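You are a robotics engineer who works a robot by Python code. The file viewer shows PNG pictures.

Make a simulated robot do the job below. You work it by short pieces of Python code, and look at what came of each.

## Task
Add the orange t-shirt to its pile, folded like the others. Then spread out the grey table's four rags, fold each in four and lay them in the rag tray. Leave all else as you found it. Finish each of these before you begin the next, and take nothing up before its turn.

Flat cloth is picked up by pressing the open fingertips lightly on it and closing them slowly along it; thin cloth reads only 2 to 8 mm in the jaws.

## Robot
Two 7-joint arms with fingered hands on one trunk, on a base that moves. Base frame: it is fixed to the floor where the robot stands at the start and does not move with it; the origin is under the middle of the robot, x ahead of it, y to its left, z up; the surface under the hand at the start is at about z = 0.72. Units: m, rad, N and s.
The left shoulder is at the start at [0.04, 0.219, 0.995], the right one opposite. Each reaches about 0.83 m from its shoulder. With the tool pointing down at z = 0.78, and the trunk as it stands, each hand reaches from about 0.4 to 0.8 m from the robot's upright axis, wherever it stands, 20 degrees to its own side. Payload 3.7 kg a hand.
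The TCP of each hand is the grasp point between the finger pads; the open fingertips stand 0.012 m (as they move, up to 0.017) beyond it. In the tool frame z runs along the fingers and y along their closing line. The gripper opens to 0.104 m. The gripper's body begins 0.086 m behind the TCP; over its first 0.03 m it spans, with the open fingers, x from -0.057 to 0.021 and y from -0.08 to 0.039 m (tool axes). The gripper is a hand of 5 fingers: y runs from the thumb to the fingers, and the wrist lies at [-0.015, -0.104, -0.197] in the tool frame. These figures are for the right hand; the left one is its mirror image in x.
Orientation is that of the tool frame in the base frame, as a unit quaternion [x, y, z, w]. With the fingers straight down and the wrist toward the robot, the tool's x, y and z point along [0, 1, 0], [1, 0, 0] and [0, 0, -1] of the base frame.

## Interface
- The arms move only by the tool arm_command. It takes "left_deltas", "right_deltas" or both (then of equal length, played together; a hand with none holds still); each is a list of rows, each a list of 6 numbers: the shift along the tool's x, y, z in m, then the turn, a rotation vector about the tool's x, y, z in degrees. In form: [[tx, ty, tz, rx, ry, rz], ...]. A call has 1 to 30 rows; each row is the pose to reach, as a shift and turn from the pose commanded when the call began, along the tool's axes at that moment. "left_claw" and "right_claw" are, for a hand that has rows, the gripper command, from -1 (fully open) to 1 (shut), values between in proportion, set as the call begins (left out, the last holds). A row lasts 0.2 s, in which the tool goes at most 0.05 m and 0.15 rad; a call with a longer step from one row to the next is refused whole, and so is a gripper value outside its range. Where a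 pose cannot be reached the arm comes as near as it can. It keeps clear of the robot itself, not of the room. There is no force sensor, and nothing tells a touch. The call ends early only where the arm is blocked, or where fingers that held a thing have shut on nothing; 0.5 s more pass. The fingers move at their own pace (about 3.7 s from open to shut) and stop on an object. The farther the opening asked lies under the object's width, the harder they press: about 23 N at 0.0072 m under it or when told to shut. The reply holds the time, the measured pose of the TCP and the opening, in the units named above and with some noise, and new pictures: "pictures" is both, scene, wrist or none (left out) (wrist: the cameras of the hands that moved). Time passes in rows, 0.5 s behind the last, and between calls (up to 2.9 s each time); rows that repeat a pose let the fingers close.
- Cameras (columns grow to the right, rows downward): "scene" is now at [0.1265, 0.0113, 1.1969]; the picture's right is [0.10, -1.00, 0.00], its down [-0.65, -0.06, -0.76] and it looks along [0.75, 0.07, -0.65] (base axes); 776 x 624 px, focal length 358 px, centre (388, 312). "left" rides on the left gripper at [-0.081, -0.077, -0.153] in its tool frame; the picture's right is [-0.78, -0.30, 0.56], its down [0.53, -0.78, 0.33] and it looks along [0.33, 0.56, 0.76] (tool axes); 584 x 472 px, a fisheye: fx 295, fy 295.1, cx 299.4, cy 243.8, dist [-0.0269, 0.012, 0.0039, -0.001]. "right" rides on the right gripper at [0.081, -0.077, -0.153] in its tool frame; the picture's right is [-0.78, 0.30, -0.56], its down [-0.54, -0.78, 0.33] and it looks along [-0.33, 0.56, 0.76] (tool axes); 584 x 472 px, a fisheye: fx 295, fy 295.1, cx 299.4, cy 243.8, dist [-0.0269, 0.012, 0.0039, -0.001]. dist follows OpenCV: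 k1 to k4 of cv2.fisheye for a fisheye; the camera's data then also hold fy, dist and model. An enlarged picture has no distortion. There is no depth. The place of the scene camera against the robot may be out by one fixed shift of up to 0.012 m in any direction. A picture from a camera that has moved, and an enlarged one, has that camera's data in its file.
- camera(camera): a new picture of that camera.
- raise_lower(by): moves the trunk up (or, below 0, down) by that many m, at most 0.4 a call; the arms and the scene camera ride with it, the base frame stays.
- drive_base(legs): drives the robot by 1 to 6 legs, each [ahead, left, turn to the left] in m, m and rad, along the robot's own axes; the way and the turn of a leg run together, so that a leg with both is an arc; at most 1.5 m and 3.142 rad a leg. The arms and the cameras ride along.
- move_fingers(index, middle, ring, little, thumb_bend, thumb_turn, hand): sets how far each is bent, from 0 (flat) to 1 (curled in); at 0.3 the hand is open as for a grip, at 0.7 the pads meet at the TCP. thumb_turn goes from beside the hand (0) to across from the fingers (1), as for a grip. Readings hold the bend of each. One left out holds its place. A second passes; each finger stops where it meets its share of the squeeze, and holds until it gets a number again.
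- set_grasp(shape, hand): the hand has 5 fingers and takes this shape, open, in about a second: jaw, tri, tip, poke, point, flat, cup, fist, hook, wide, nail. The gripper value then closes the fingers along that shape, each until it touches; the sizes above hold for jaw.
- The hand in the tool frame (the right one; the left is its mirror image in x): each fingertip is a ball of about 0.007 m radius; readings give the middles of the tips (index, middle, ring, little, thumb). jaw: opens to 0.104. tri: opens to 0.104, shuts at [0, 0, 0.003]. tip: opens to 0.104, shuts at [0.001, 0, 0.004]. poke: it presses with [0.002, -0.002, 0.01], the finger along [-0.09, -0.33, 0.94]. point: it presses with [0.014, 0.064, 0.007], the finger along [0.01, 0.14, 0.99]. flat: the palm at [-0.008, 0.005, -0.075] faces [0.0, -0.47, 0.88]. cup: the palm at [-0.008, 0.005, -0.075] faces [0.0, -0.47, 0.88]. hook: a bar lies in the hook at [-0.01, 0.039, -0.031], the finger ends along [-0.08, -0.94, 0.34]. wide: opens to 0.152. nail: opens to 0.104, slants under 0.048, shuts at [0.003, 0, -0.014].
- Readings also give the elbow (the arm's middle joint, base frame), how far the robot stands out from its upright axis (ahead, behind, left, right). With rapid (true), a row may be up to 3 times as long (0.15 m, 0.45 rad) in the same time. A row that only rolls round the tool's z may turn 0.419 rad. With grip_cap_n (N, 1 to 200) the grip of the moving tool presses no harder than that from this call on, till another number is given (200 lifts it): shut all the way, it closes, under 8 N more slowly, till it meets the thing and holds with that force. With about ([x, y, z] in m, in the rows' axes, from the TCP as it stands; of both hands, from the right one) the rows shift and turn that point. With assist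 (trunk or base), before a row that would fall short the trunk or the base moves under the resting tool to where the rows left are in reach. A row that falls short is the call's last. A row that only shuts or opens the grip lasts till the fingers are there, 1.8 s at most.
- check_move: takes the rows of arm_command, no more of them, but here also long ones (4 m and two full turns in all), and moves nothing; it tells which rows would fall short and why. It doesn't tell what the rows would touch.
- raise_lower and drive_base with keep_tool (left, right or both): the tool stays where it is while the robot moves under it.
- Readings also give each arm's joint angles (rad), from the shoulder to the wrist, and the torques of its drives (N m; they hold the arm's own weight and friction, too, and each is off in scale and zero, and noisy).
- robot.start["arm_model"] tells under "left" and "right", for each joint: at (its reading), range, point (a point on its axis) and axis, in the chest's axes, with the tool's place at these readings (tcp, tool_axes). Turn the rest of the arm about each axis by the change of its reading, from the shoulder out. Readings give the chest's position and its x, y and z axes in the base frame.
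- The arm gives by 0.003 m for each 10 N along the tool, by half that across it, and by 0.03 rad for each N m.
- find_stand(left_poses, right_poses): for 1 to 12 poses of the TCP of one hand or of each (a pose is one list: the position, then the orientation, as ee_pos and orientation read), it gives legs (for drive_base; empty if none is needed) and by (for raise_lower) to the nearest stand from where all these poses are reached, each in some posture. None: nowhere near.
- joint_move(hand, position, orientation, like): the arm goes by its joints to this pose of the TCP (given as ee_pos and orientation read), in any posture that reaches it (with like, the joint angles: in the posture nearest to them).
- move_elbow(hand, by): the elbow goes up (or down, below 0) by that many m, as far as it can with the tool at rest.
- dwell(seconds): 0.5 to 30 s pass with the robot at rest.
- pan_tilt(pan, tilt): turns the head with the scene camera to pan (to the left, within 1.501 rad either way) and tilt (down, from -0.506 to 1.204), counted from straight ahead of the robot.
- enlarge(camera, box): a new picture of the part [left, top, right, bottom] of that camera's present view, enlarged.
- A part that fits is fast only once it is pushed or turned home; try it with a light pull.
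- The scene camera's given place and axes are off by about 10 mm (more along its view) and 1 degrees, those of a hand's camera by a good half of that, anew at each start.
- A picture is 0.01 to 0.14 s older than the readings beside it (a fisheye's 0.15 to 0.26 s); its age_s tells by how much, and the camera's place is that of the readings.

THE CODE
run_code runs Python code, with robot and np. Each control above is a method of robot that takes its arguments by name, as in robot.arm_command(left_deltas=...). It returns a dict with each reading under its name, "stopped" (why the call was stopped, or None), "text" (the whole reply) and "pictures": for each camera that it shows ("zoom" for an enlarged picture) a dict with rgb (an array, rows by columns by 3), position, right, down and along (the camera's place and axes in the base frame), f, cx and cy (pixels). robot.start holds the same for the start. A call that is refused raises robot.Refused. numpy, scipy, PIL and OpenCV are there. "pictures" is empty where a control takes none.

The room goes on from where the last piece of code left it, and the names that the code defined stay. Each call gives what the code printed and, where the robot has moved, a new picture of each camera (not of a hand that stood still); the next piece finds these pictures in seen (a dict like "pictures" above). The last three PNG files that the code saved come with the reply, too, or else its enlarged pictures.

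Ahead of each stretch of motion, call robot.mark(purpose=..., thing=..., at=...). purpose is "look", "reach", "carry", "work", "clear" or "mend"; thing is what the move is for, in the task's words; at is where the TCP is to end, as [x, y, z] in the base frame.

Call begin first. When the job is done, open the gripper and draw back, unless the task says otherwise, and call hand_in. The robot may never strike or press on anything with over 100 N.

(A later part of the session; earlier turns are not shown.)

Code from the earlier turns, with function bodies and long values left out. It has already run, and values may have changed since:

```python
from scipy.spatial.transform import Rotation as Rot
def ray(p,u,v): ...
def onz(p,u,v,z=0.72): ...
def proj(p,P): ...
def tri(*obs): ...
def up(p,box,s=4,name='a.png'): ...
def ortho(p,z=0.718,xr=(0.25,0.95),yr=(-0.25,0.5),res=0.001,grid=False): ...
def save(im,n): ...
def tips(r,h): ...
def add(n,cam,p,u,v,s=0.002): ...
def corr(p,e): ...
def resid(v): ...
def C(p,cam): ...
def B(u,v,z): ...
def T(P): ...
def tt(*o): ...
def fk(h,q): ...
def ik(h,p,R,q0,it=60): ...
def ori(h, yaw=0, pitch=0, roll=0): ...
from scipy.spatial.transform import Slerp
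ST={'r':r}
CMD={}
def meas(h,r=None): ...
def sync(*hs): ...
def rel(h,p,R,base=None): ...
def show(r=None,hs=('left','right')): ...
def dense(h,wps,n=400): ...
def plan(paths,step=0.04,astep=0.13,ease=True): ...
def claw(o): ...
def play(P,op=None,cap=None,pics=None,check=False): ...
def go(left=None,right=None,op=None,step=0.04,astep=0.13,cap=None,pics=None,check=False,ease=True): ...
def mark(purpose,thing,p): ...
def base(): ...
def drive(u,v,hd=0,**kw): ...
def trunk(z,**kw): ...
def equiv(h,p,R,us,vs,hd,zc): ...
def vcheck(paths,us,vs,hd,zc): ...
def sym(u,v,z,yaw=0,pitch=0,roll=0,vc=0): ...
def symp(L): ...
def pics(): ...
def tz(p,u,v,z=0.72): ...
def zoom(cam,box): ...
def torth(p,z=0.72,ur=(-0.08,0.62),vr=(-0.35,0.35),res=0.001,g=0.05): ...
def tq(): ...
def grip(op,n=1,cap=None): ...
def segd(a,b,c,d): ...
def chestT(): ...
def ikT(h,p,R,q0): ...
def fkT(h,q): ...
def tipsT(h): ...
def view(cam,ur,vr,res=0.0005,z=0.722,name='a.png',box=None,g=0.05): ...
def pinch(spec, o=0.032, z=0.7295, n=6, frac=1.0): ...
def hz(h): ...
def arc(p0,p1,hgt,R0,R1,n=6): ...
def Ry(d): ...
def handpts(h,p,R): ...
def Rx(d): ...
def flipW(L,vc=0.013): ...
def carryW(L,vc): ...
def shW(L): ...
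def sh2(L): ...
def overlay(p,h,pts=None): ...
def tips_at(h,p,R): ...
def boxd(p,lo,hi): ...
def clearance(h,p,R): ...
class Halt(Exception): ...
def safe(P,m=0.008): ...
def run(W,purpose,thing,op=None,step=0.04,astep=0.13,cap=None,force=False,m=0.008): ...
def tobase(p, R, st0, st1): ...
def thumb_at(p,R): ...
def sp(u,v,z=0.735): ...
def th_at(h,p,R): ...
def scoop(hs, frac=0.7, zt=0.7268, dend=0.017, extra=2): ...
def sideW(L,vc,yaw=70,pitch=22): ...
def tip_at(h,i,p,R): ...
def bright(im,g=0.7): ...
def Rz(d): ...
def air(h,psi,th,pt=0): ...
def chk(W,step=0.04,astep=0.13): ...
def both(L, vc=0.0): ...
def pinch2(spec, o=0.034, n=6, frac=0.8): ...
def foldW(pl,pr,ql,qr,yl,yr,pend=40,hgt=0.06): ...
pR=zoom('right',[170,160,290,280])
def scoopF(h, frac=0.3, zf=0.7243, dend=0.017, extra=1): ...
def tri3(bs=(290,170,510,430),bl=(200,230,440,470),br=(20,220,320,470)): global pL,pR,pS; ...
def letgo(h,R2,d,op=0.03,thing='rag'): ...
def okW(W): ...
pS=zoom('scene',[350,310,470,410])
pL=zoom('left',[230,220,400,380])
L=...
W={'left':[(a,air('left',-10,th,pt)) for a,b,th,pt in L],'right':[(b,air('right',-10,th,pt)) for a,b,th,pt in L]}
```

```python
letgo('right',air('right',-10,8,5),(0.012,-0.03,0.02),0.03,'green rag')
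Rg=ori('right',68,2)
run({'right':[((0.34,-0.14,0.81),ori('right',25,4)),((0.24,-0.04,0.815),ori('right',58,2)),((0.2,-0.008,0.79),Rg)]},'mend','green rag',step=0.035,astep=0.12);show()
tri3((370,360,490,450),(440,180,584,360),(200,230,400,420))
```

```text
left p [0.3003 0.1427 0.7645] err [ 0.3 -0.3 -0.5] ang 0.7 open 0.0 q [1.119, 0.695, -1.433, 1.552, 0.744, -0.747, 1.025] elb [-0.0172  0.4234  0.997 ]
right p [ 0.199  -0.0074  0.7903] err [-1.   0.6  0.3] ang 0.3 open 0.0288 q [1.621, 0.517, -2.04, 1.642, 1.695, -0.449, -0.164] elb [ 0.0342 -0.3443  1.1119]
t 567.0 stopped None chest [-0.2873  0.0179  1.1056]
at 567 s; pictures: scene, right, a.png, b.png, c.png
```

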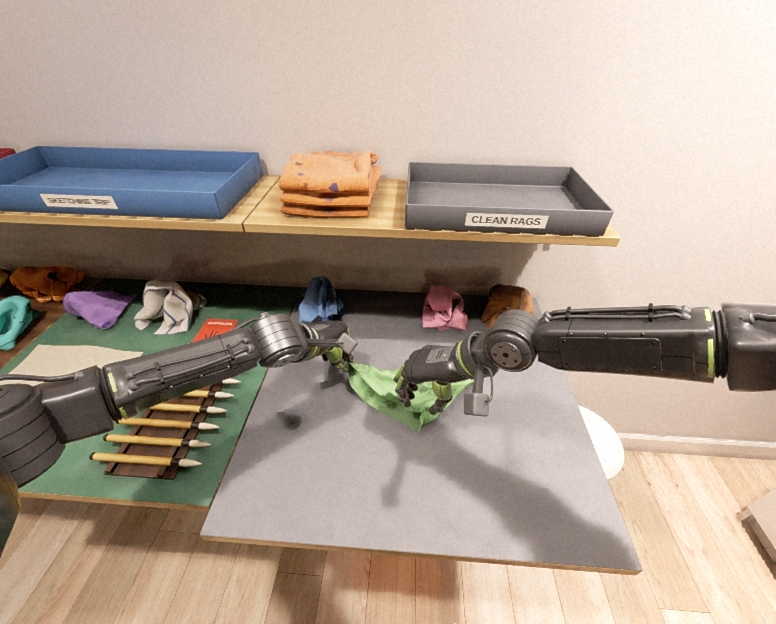

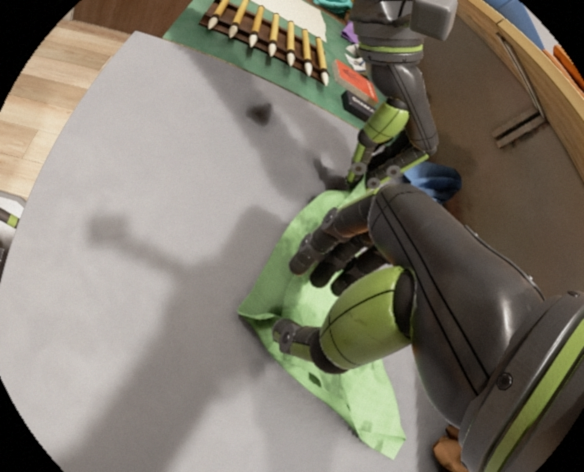

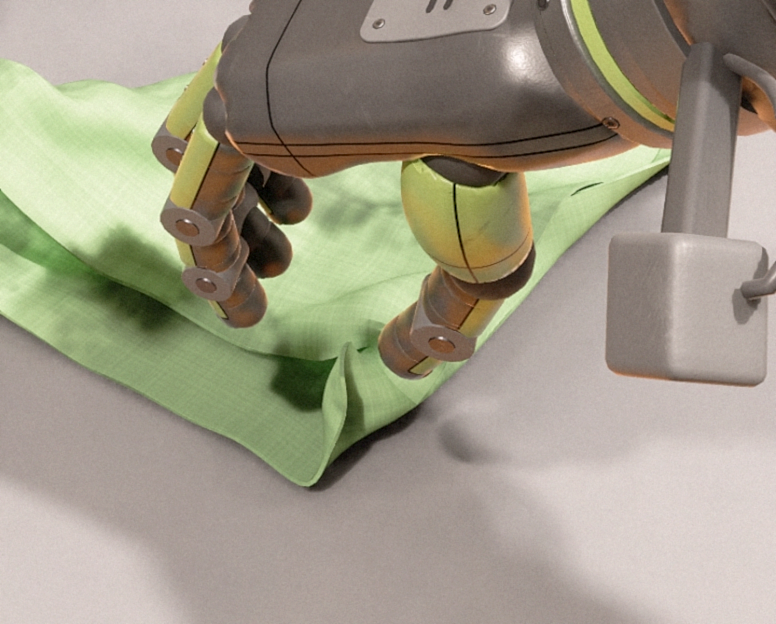

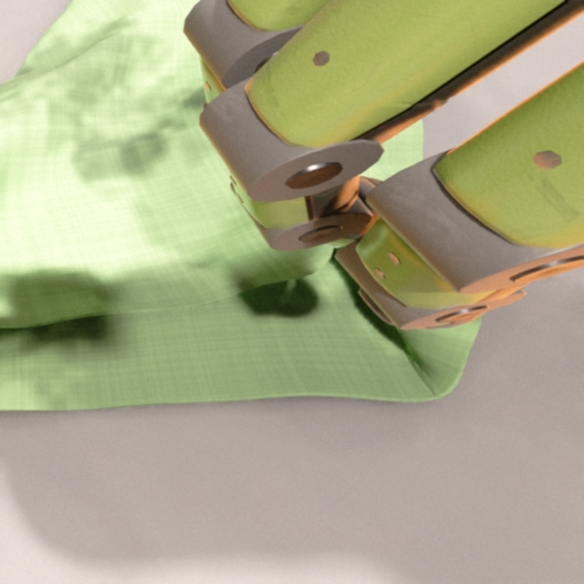

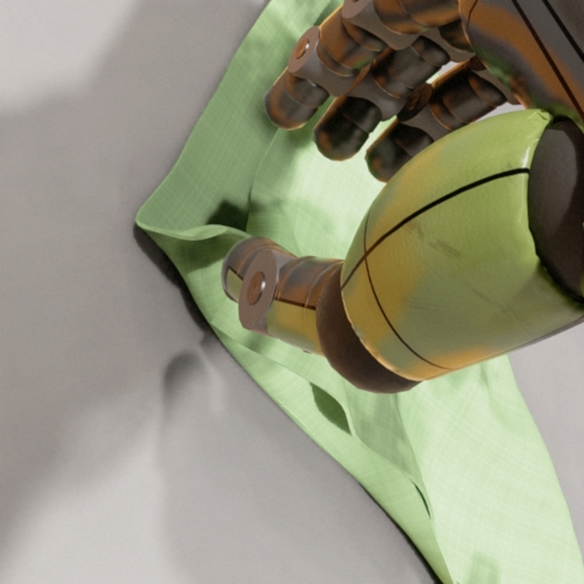

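```python
print('tip',tt((pS,347,343),(pR,240,234)),tt((pS,347,343),(pR,215,228)),tt((pS,347,343),(pL,482,316)))
print('foot',tt((pS,310,486),(pR,136,220)))
for z in (0.745,0.755,0.765): print(z,tz(pS,347,343,z),proj(pR,B(*tz(pS,347,343,z))),proj(pL,B(*tz(pS,347,343,z))))
print(tipsT('right'))
```

```text
tip (array([ 0.2032, -0.0127,  0.7648]), array([0.0035, 0.0035])) (array([ 0.1903, -0.013 ,  0.7791]), array([0.0063, 0.0063])) (array([ 0.2018, -0.0068,  0.7633]), array([0.0073, 0.0073]))
foot (array([ 0.1853, -0.0044,  0.7263]), array([0.0007, 0.0007]))
0.745 [ 0.2209 -0.0134  0.745 ] [[267.2954 247.7095]] [[366.3017 241.9108]]
0.755 [ 0.214  -0.0126  0.755 ] [[265.918  238.4997]] [[418.5875 244.5243]]
0.765 [ 0.2071 -0.0118  0.765 ] [[264.3928 228.3024]] [[481.8765 247.6879]]
[[ 0.2018  0.0154  0.7871]
 [ 0.2185  0.0094  0.7881]
 [ 0.2326  0.0037  0.7915]
 [ 0.2481 -0.0002  0.8029]
 [ 0.191  -0.0286  0.787 ]]
at 567 s; pictures: none, as the robot has not moved
```

```python
run({'right':[((0.203,-0.009,0.7435),Rg)]},'mend','green rag',step=0.018)
rr=play({'right':[CMD['right']]},{'right':0},cap=10);print(rr['right_opening'],rr['right_fingertips'])
f=np.array(rr['right_fingertips'])
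if f[4,1]<-0.004:
    run({'right':[((0.19,-0.03,0.80),ori('right',45,4))],'left':[((0.27,0.135,0.815),air('left',-10,14,7))]},'mend','green rag',step=0.025);show()
tri3((320,310,520,470),(280,130,584,400),(120,200,400,460))
```

```text
0.0 [[0.0087, 0.0019, 0.0038], [-0.0116, 0.0022, 0.0049], [-0.0276, -0.0002, 0.0013], [-0.0435, 0.0022, -0.0123], [-0.0003, -0.0087, 0.0037]]
left p [0.27   0.1342 0.815 ] err [ 0.  -0.8  0. ] ang 0.5 open 0.0 q [1.145, 0.778, -1.379, 1.766, 0.74, -0.864, 1.103] elb [-0.0292  0.4444  1.0109]
right p [ 0.1889 -0.0292  0.8   ] err [-1.1  0.8  0. ] ang 0.3 open 0.0 q [1.567, 0.642, -1.955, 1.888, 0.899, -0.621, 0.831] elb [ 0.0134 -0.3775  1.0977]
t 571.8 stopped None chest [-0.2876  0.0177  1.1056]
at 572 s; pictures: scene, right, left, a.png, b.png, c.png
```

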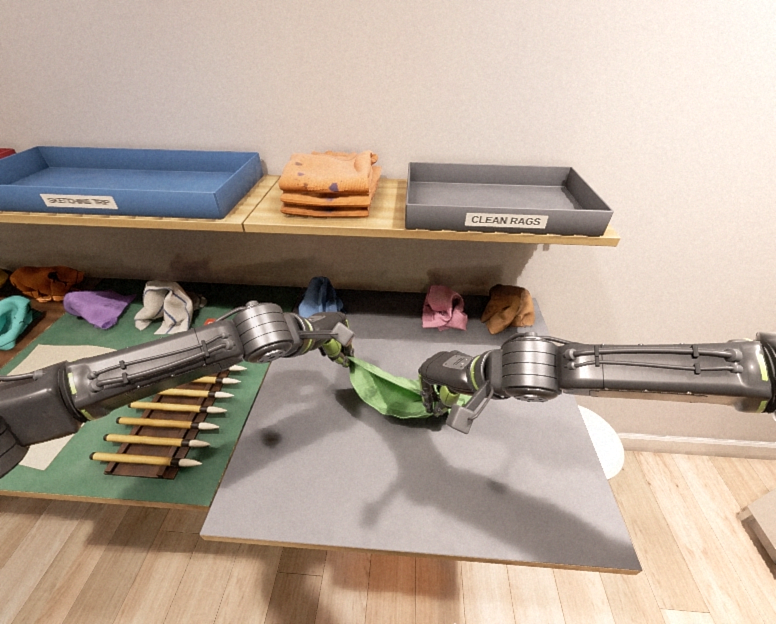

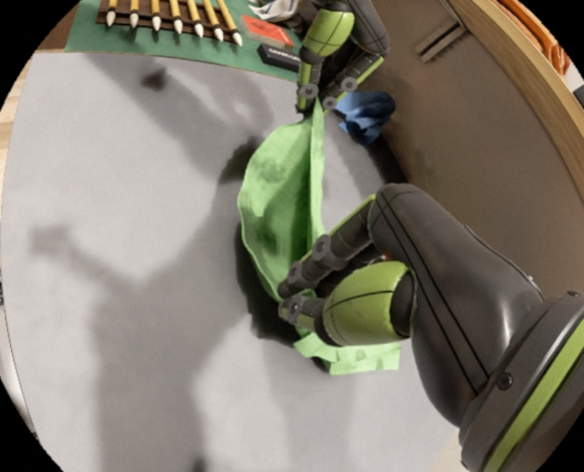

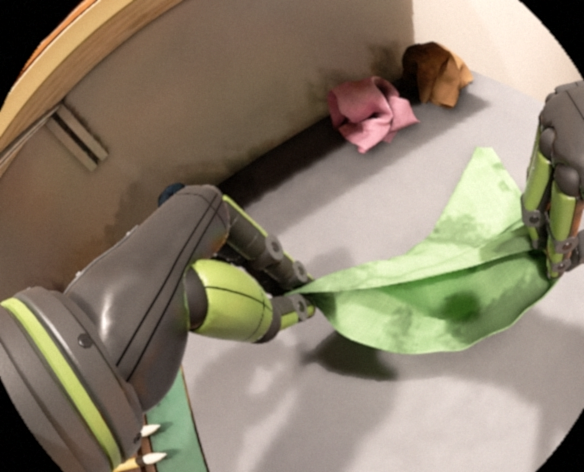

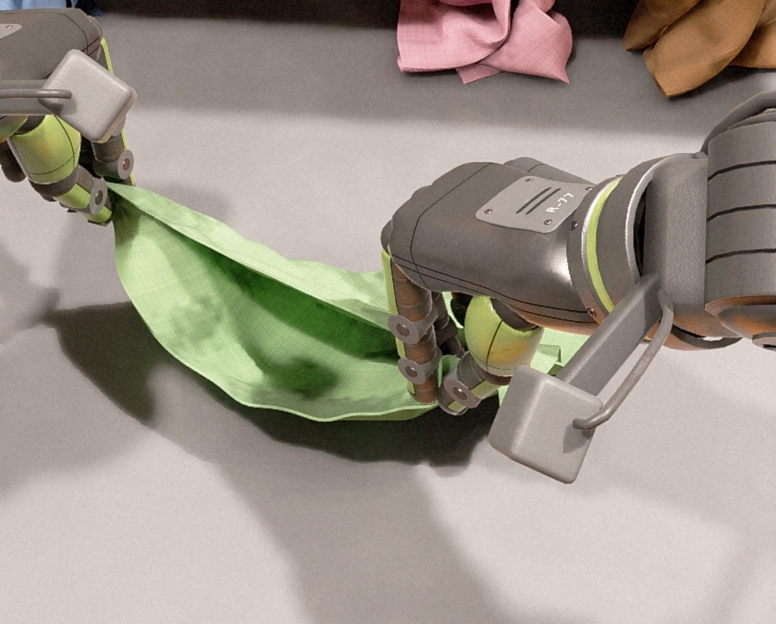

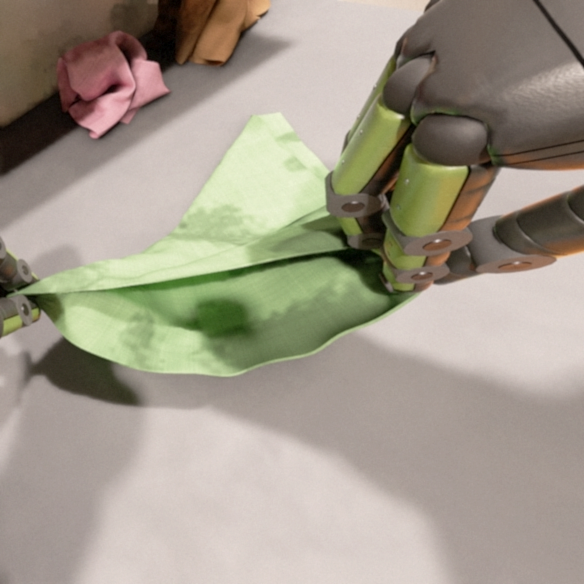

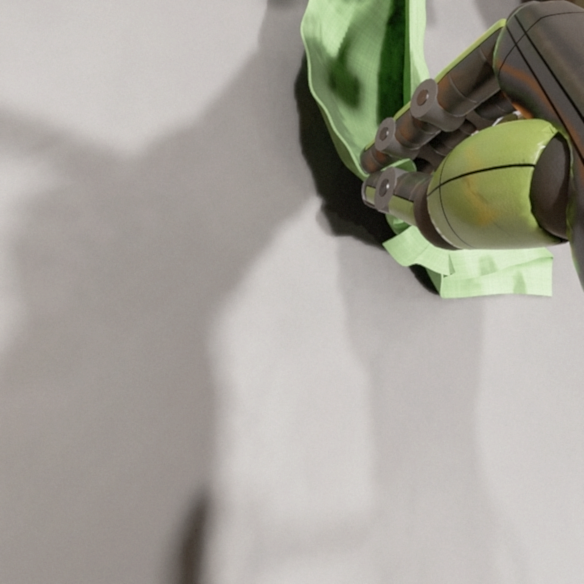

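```python
VC=0.02
W=both([(0.15,.097,1.0,-10,20,10)],VC)
W['left']=[((0.21,0.125,0.9),air('left',-10,17,8))]+W['left']
W['right']=[((0.17,-0.06,0.91),air('right',-24,12,8))]+W['right']
run(W,'mend','green rag',step=0.035);show()
tri3((280,260,560,500),(200,130,584,470),(0,130,400,460))
```

```text
left p [0.1486 0.1167 1.0005] err [-1.4 -0.3  0.5] ang 0.5 open 0.0 q [1.414, 0.958, -1.161, 2.32, 1.025, -1.267, 1.363] elb [-0.0526  0.4852  1.0819]
right p [ 0.1493 -0.077   1.0003] err [-0.7  0.   0.3] ang 0.2 open 0.0 q [1.843, 0.972, -1.646, 2.309, 1.058, -1.045, 1.506] elb [-0.0632 -0.4529  1.156 ]
t 573.9 stopped None chest [-0.2888  0.0173  1.1041]
at 575 s; pictures: scene, right, left, a.png, b.png, c.png
```

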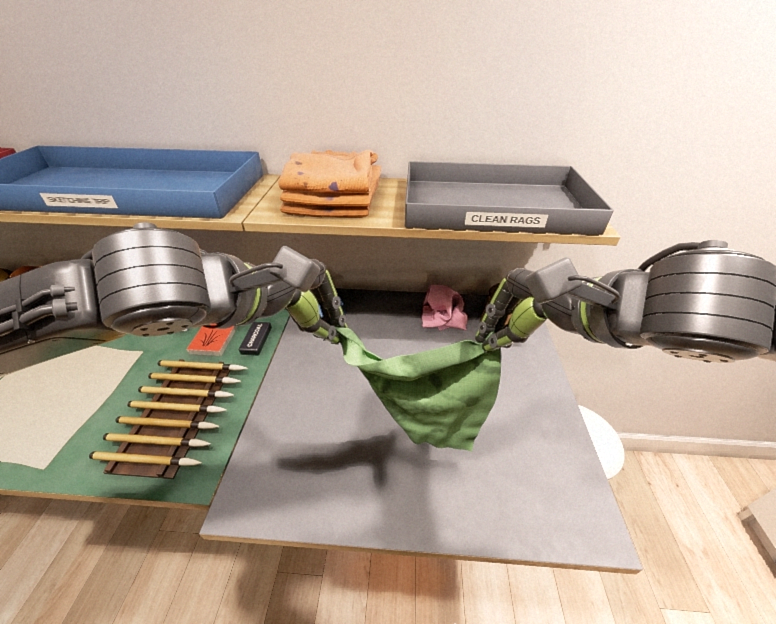

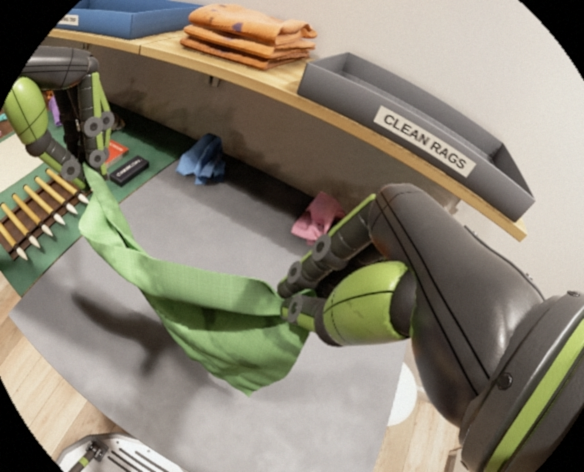

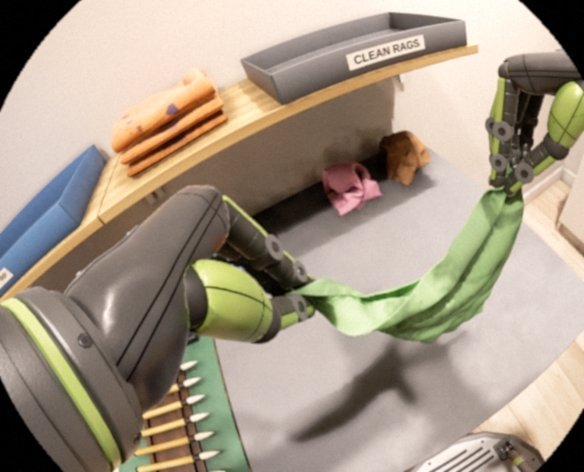

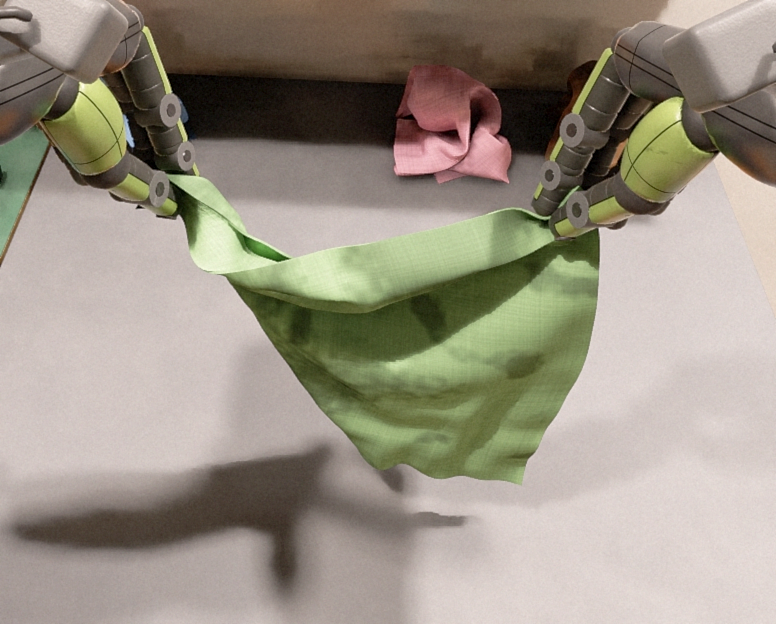

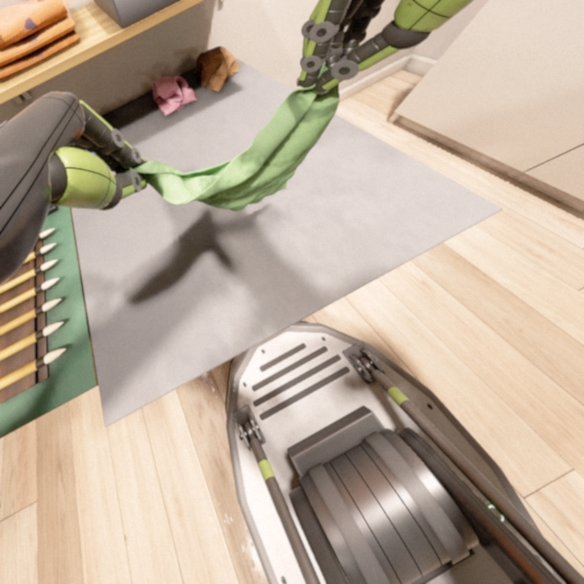

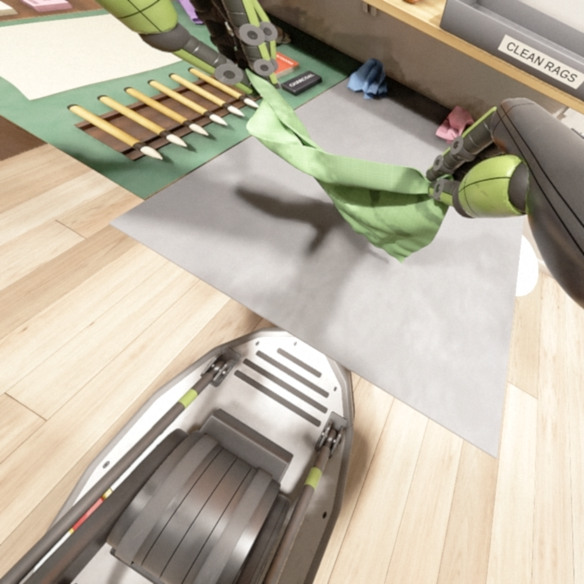

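```python
pS=zoom('scene',[420,300,530,400]);save(bright(pS['rgb'],0.85),'a.png')
pL=zoom('left',[380,150,560,350]);save(bright(pL['rgb'],0.9),'b.png')
pR=zoom('right',[140,220,360,410]);save(bright(pR['rgb'],0.9),'c.png')
print(ST['r']['right_fingertips'])
```

```text
[[0.0087, 0.0019, 0.0038], [-0.0113, 0.0007, 0.0048], [-0.0276, -0.0002, 0.0013], [-0.0435, 0.0022, -0.0123], [0.0004, -0.0064, 0.0038]]
at 576 s; pictures: a.png, b.png, c.png
```

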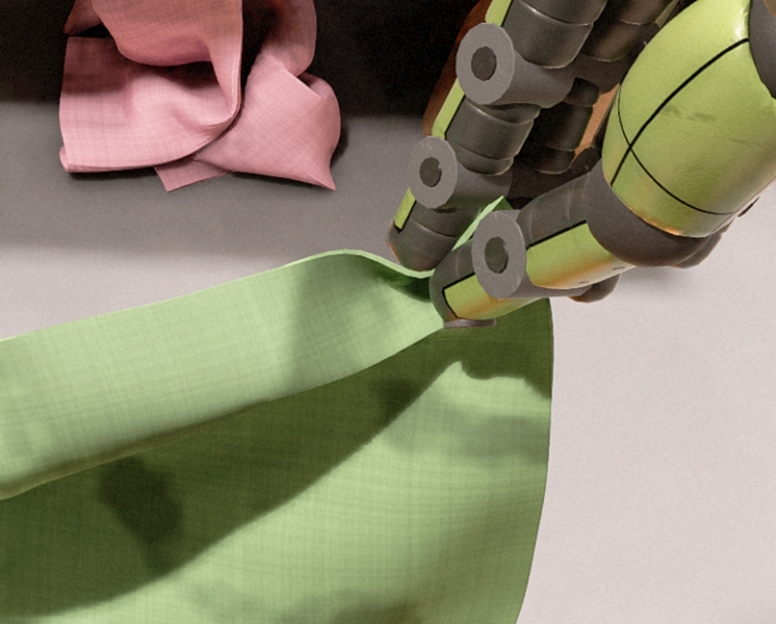

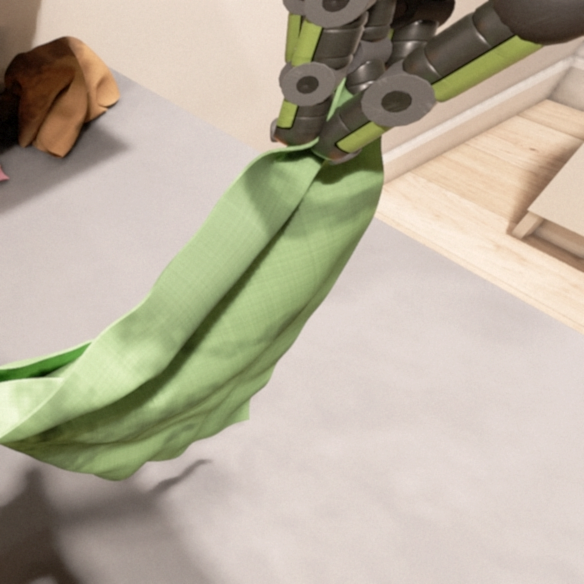

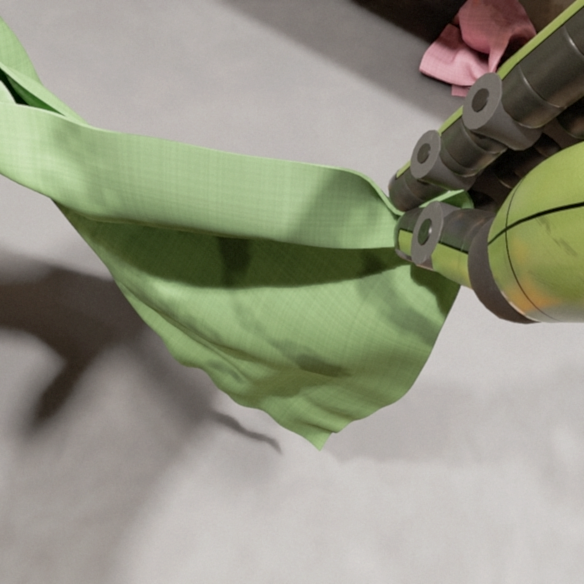

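```python
W={'left':[((0.16,0.13,1.0),air('left',-25,0,-18))],'right':[((0.16,-0.085,1.0),air('right',-10,18,0))]}
run(W,'mend','green rag',step=0.02,astep=0.09);show()
tri3((280,260,560,500),(230,150,584,470),(20,150,380,460))
```

```text
left p [0.1593 0.1292 1.0001] err [-0.7 -0.8  0.1] ang 0.4 open 0.0 q [1.646, 0.656, -1.283, 1.838, 1.487, -1.63, 0.738] elb [0.012  0.4143 1.1299]
right p [ 0.159  -0.0846  0.9998] err [-1.   0.4 -0.2] ang 0.3 open 0.0 q [1.874, 0.927, -1.642, 2.143, 1.346, -1.065, 1.257] elb [-0.0532 -0.4438  1.1649]
t 577.6 stopped None chest [-0.2882  0.017   1.1043]
at 579 s; pictures: scene, right, left, a.png, b.png, c.png
```

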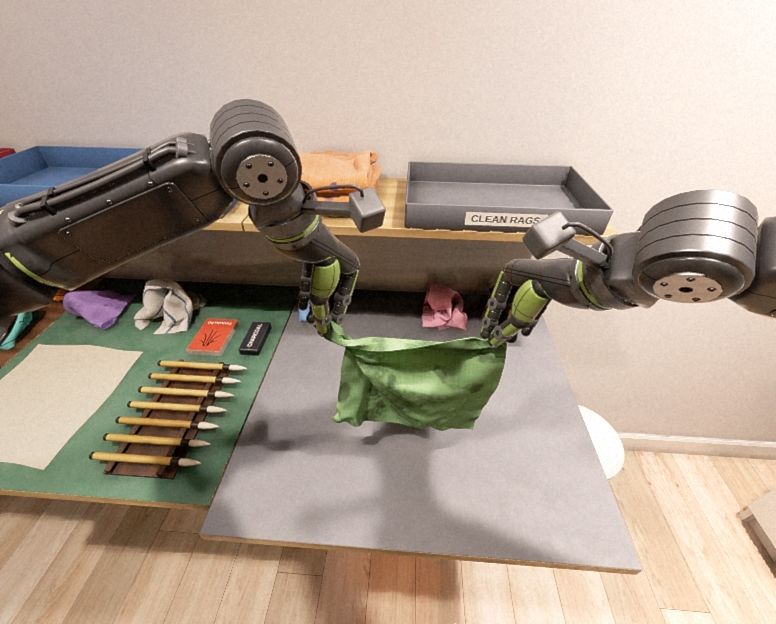

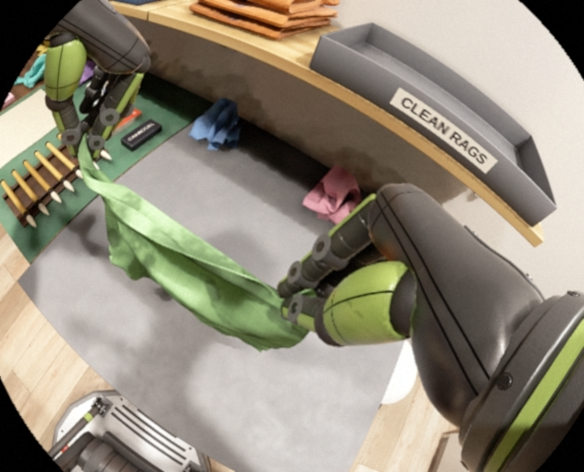

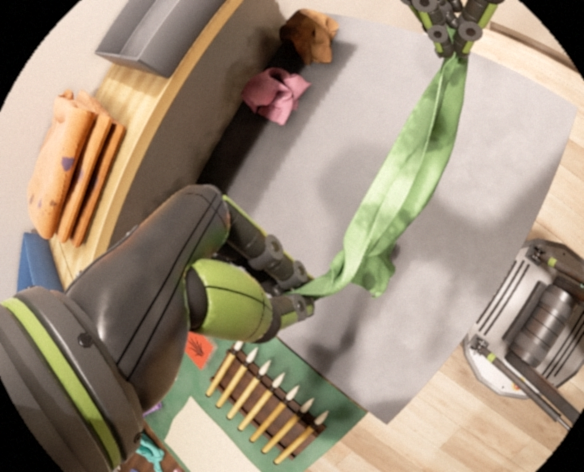

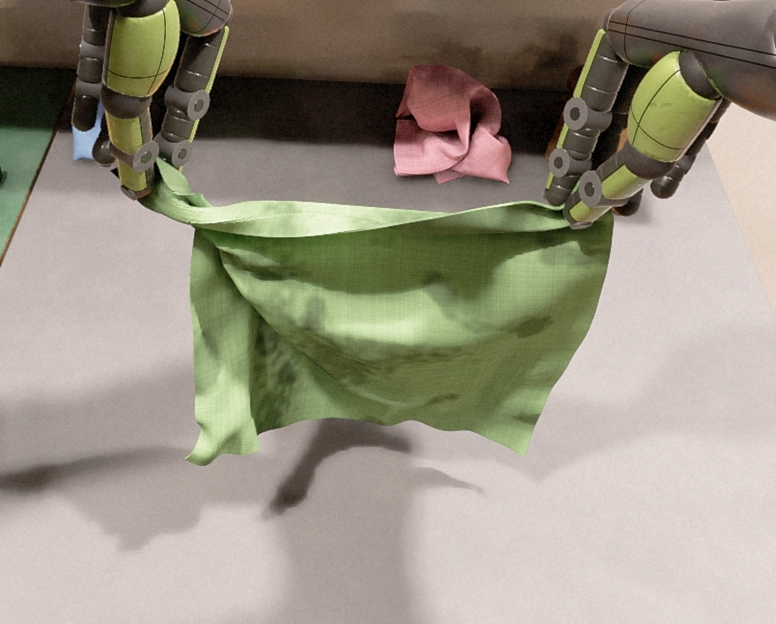

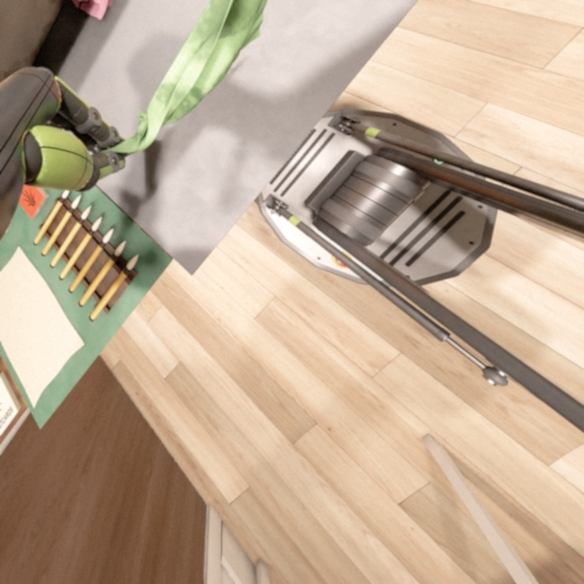

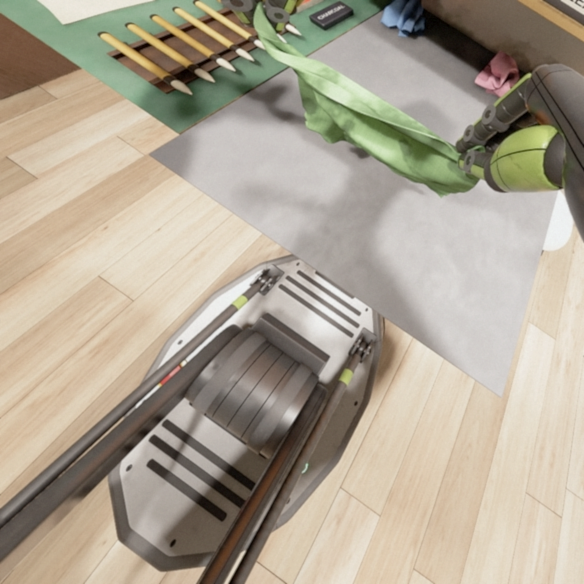

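```python
print('R',tt((pS,527,457),(pR,445,194)),'A',tt((pS,187,459),(pR,306,124)))
L=[(0.122,0.975,-18,4),(0.125,0.94,-18,6),(0.18,0.895,-17,6),(0.25,0.845,-15,5),(0.305,0.805,-13,4),(0.34,0.78,-12,4)]
W={'left':[((u,0.129,z),air('left',-22,3,pl)) for u,z,pl,pr in L],'right':[((u,-0.084,z),air('right',-10,16,pr)) for u,z,pl,pr in L]}
run(W,'mend','green rag',step=0.03,astep=0.1);show()
view('scene',(0.08,0.44),(-0.2,0.2),name='a.png');
```

```text
R (array([ 0.1857, -0.1029,  0.7251]), array([0.0018, 0.0018])) A (array([0.1315, 0.1261, 0.8086]), array([0.0148, 0.0148]))
left p [0.3402 0.1275 0.7799] err [ 0.2 -1.5 -0.1] ang 0.5 open 0.0 q [1.292, 0.368, -1.405, 1.007, 1.248, -1.045, 0.288] elb [0.0426 0.3311 1.026 ]
right p [ 0.339  -0.0831  0.7803] err [-1.   0.9  0.3] ang 0.4 open 0.0 q [1.47, 0.539, -1.895, 1.325, 1.119, -0.497, 1.047] elb [ 0.0287 -0.3491  1.071 ]
t 584.6 stopped None chest [-0.2868  0.0172  1.1051]
at 585 s; pictures: scene, right, left, a.png
```

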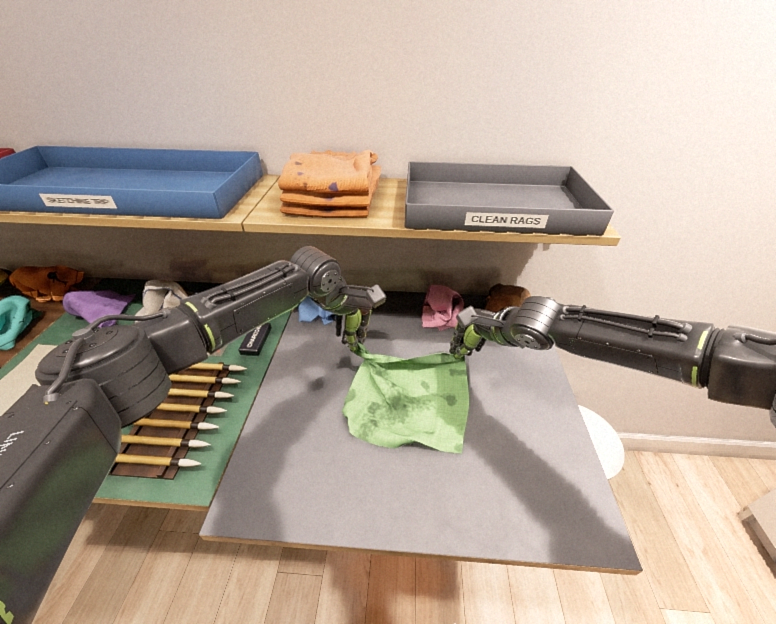

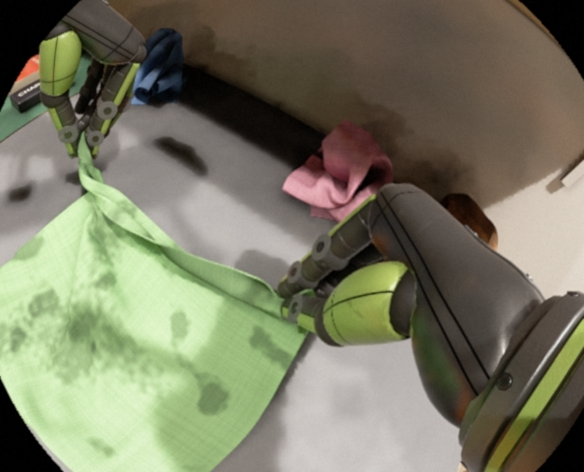

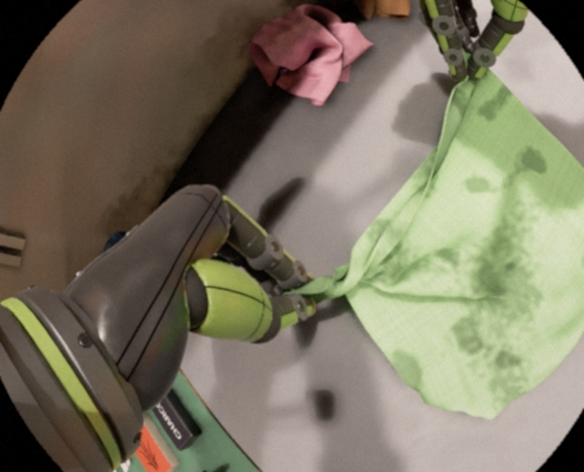

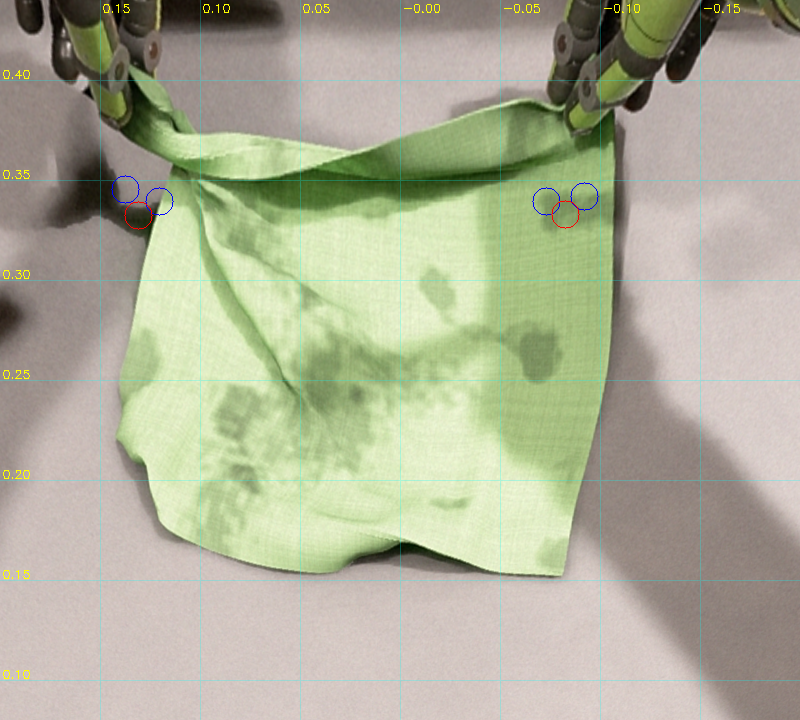

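```python
tri3((325,385,425,465),(400,300,584,450),(0,240,160,440))
```

```text
at 585 s; pictures: a.png, b.png, c.png
```

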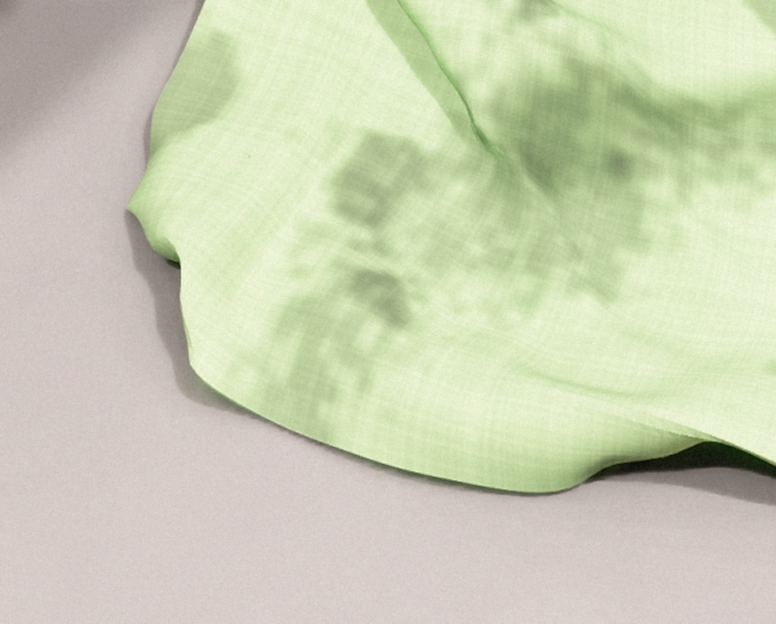

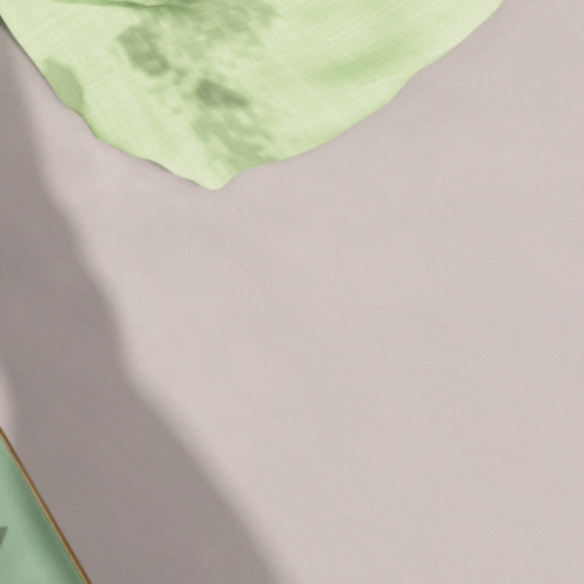

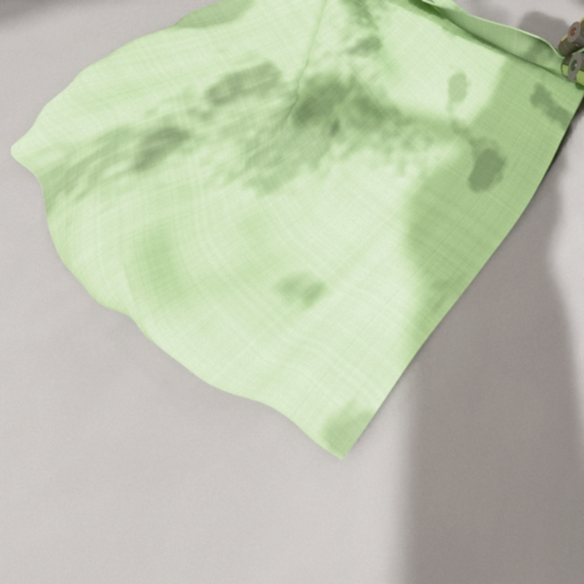

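```python
print('A',tt((pS,190,362),(pL,215,190)),tt((pS,190,362),(pR,11,151)),tt((pL,215,190),(pR,11,151)))
print('R',tz(pR,343,458,0.722))
print('bump',tt((pS,127,207),(pL,100,140)))
for q in [(50,235),(120,312),(200,378),(270,405)]: print(tz(pR,*q,0.724))
```

```text
A (array([0.1758, 0.1169, 0.7289]), array([0.0022, 0.0022])) (array([0.1767, 0.1182, 0.7253]), array([0.0019, 0.0019])) (array([0.176 , 0.1148, 0.7272]), array([0.0007, 0.0007]))
R [ 0.1545 -0.0821  0.722 ]
bump (array([0.2211, 0.1411, 0.7215]), array([0.0011, 0.0011]))
[0.1632 0.0734 0.724 ]
[0.1569 0.0279 0.724 ]
[ 0.1539 -0.0151  0.724 ]
[ 0.1568 -0.0447  0.724 ]
at 585 s; pictures: none, as the robot has not moved
```

```python
L=[(0.305,0.797,0.002,-15,10),(0.262,0.80,0.006,-19,20),(0.222,0.779,0.010,-23,29),(0.194,0.743,0.012,-25,35)]
W={'left':[((u,0.129+dv,z),air('left',-20,3,pl)) for u,z,dv,pl,pr in L],'right':[((u,-0.084+dv,z),air('right',-10,10,pr)) for u,z,dv,pl,pr in L]}
run(W,'work','green rag',step=0.022,astep=0.1);show()
view('scene',(0.08,0.36),(-0.16,0.2),name='a.png');
pL=zoom('left',[260,120,584,440]);save(pL['rgb'],'b.png')
pR=zoom('right',[40,150,380,440]);save(pR['rgb'],'c.png')
```

```text
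left p [0.1938 0.1391 0.7426] err [-0.2 -1.9 -0.4] ang 0.6 open 0.0 q [1.211, 0.592, -1.496, 1.538, 1.197, -1.225, 0.639] elb [0.0079 0.3959 1.0109]
right p [ 0.1928 -0.0717  0.743 ] err [-1.2  0.3  0. ] ang 0.3 open 0.0 q [0.923, 0.745, -1.77, 1.972, -0.552, -1.107, 1.995] elb [-0.0575 -0.4031  0.954 ]
t 586.7 stopped None chest [-0.288   0.0172  1.1053]
at 587 s; pictures: scene, right, left, a.png, b.png, c.png
```

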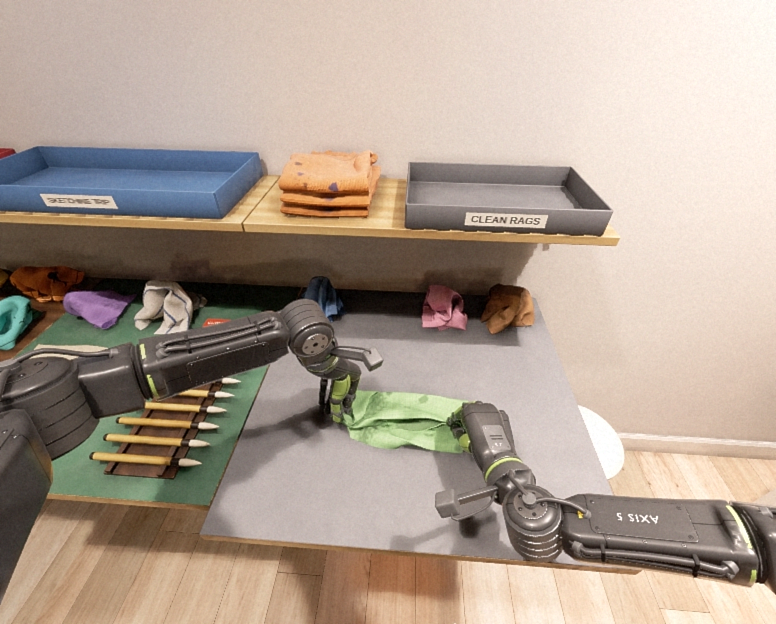

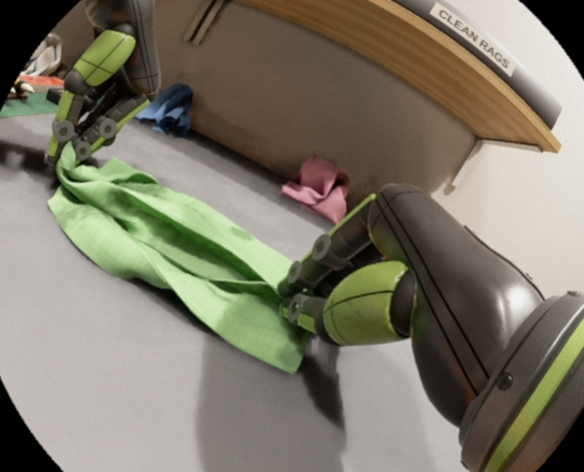

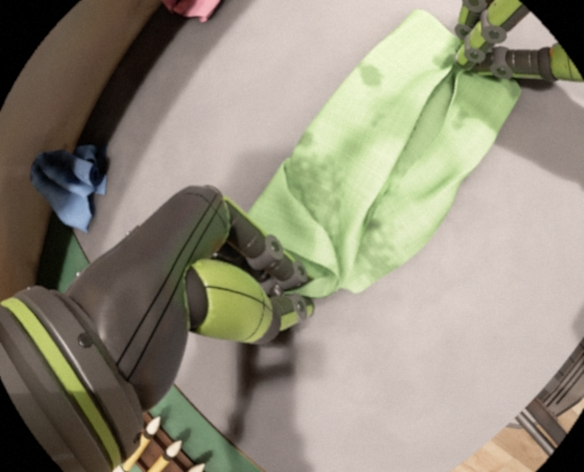

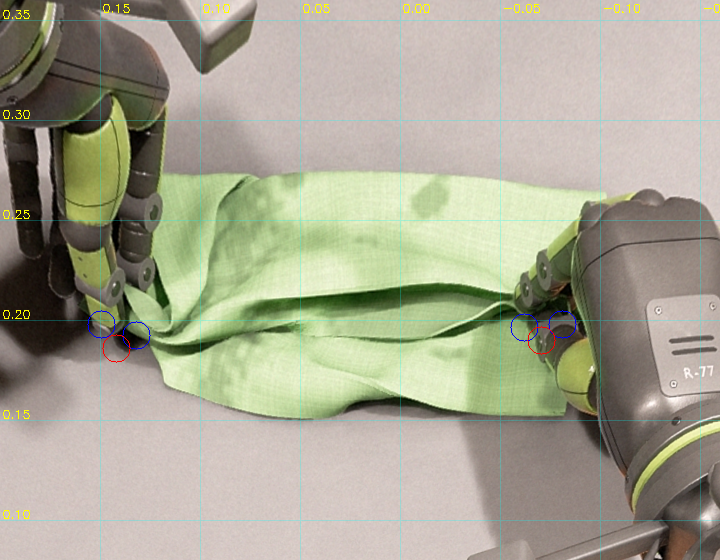

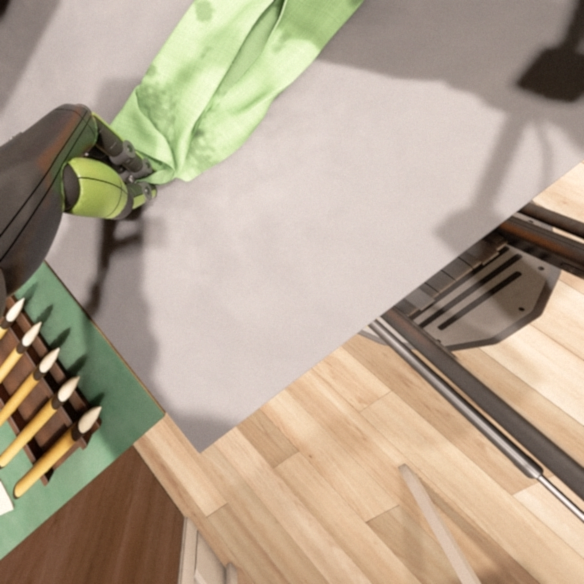

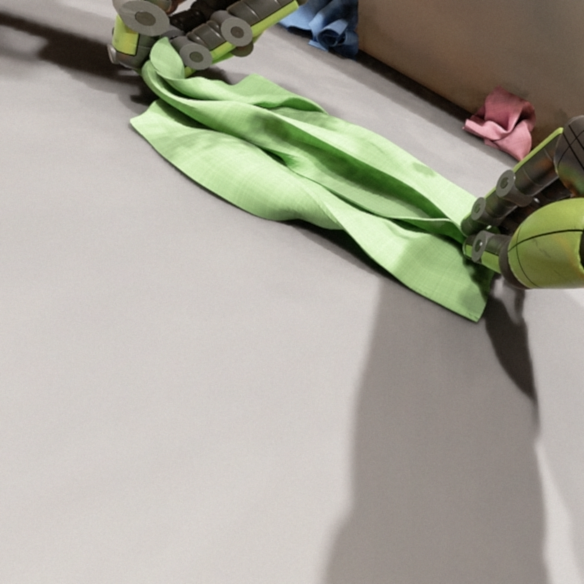

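```python
P={}
for h,R2,d in (('left',air('left',-35,3,-12),(-0.012,0.035,0.035)),('right',air('right',-25,6,15),(-0.022,-0.03,0.035))):
    p,R=CMD[h];sl=Slerp([0,1],Rot.from_matrix([R,R2]))
    P[h]=[(p+np.array(d)*f,sl(f).as_matrix()) for f in (0,0.03,0.1,0.2,0.4,0.65,0.88,1)]
mark('clear','green rag',P['right'][-1][0]);play(P,{'left':0.03,'right':0.03});show()
view('scene',(0.08,0.36),(-0.16,0.2),name='a.png');
pL=zoom('left',[260,120,584,440]);save(pL['rgb'],'b.png')
pR=zoom('right',[40,150,380,440]);save(pR['rgb'],'c.png')
```

```text
left p [0.1813 0.1738 0.7776] err [-0.7 -2.2 -0.4] ang 0.3 open 0.0304 q [1.201, 0.841, -1.449, 1.805, 1.178, -1.045, 0.405] elb [-0.0379  0.4594  1.025 ]
right p [ 0.171  -0.1019  0.7782] err [-1.   0.1  0.2] ang 0.3 open 0.031 q [1.382, 0.929, -1.953, 2.101, 0.183, -0.698, 1.52] elb [-0.051  -0.4455  1.059 ]
t 589.6 stopped None chest [-0.288   0.0174  1.1045]
at 590 s; pictures: scene, right, left, a.png, b.png, c.png
```

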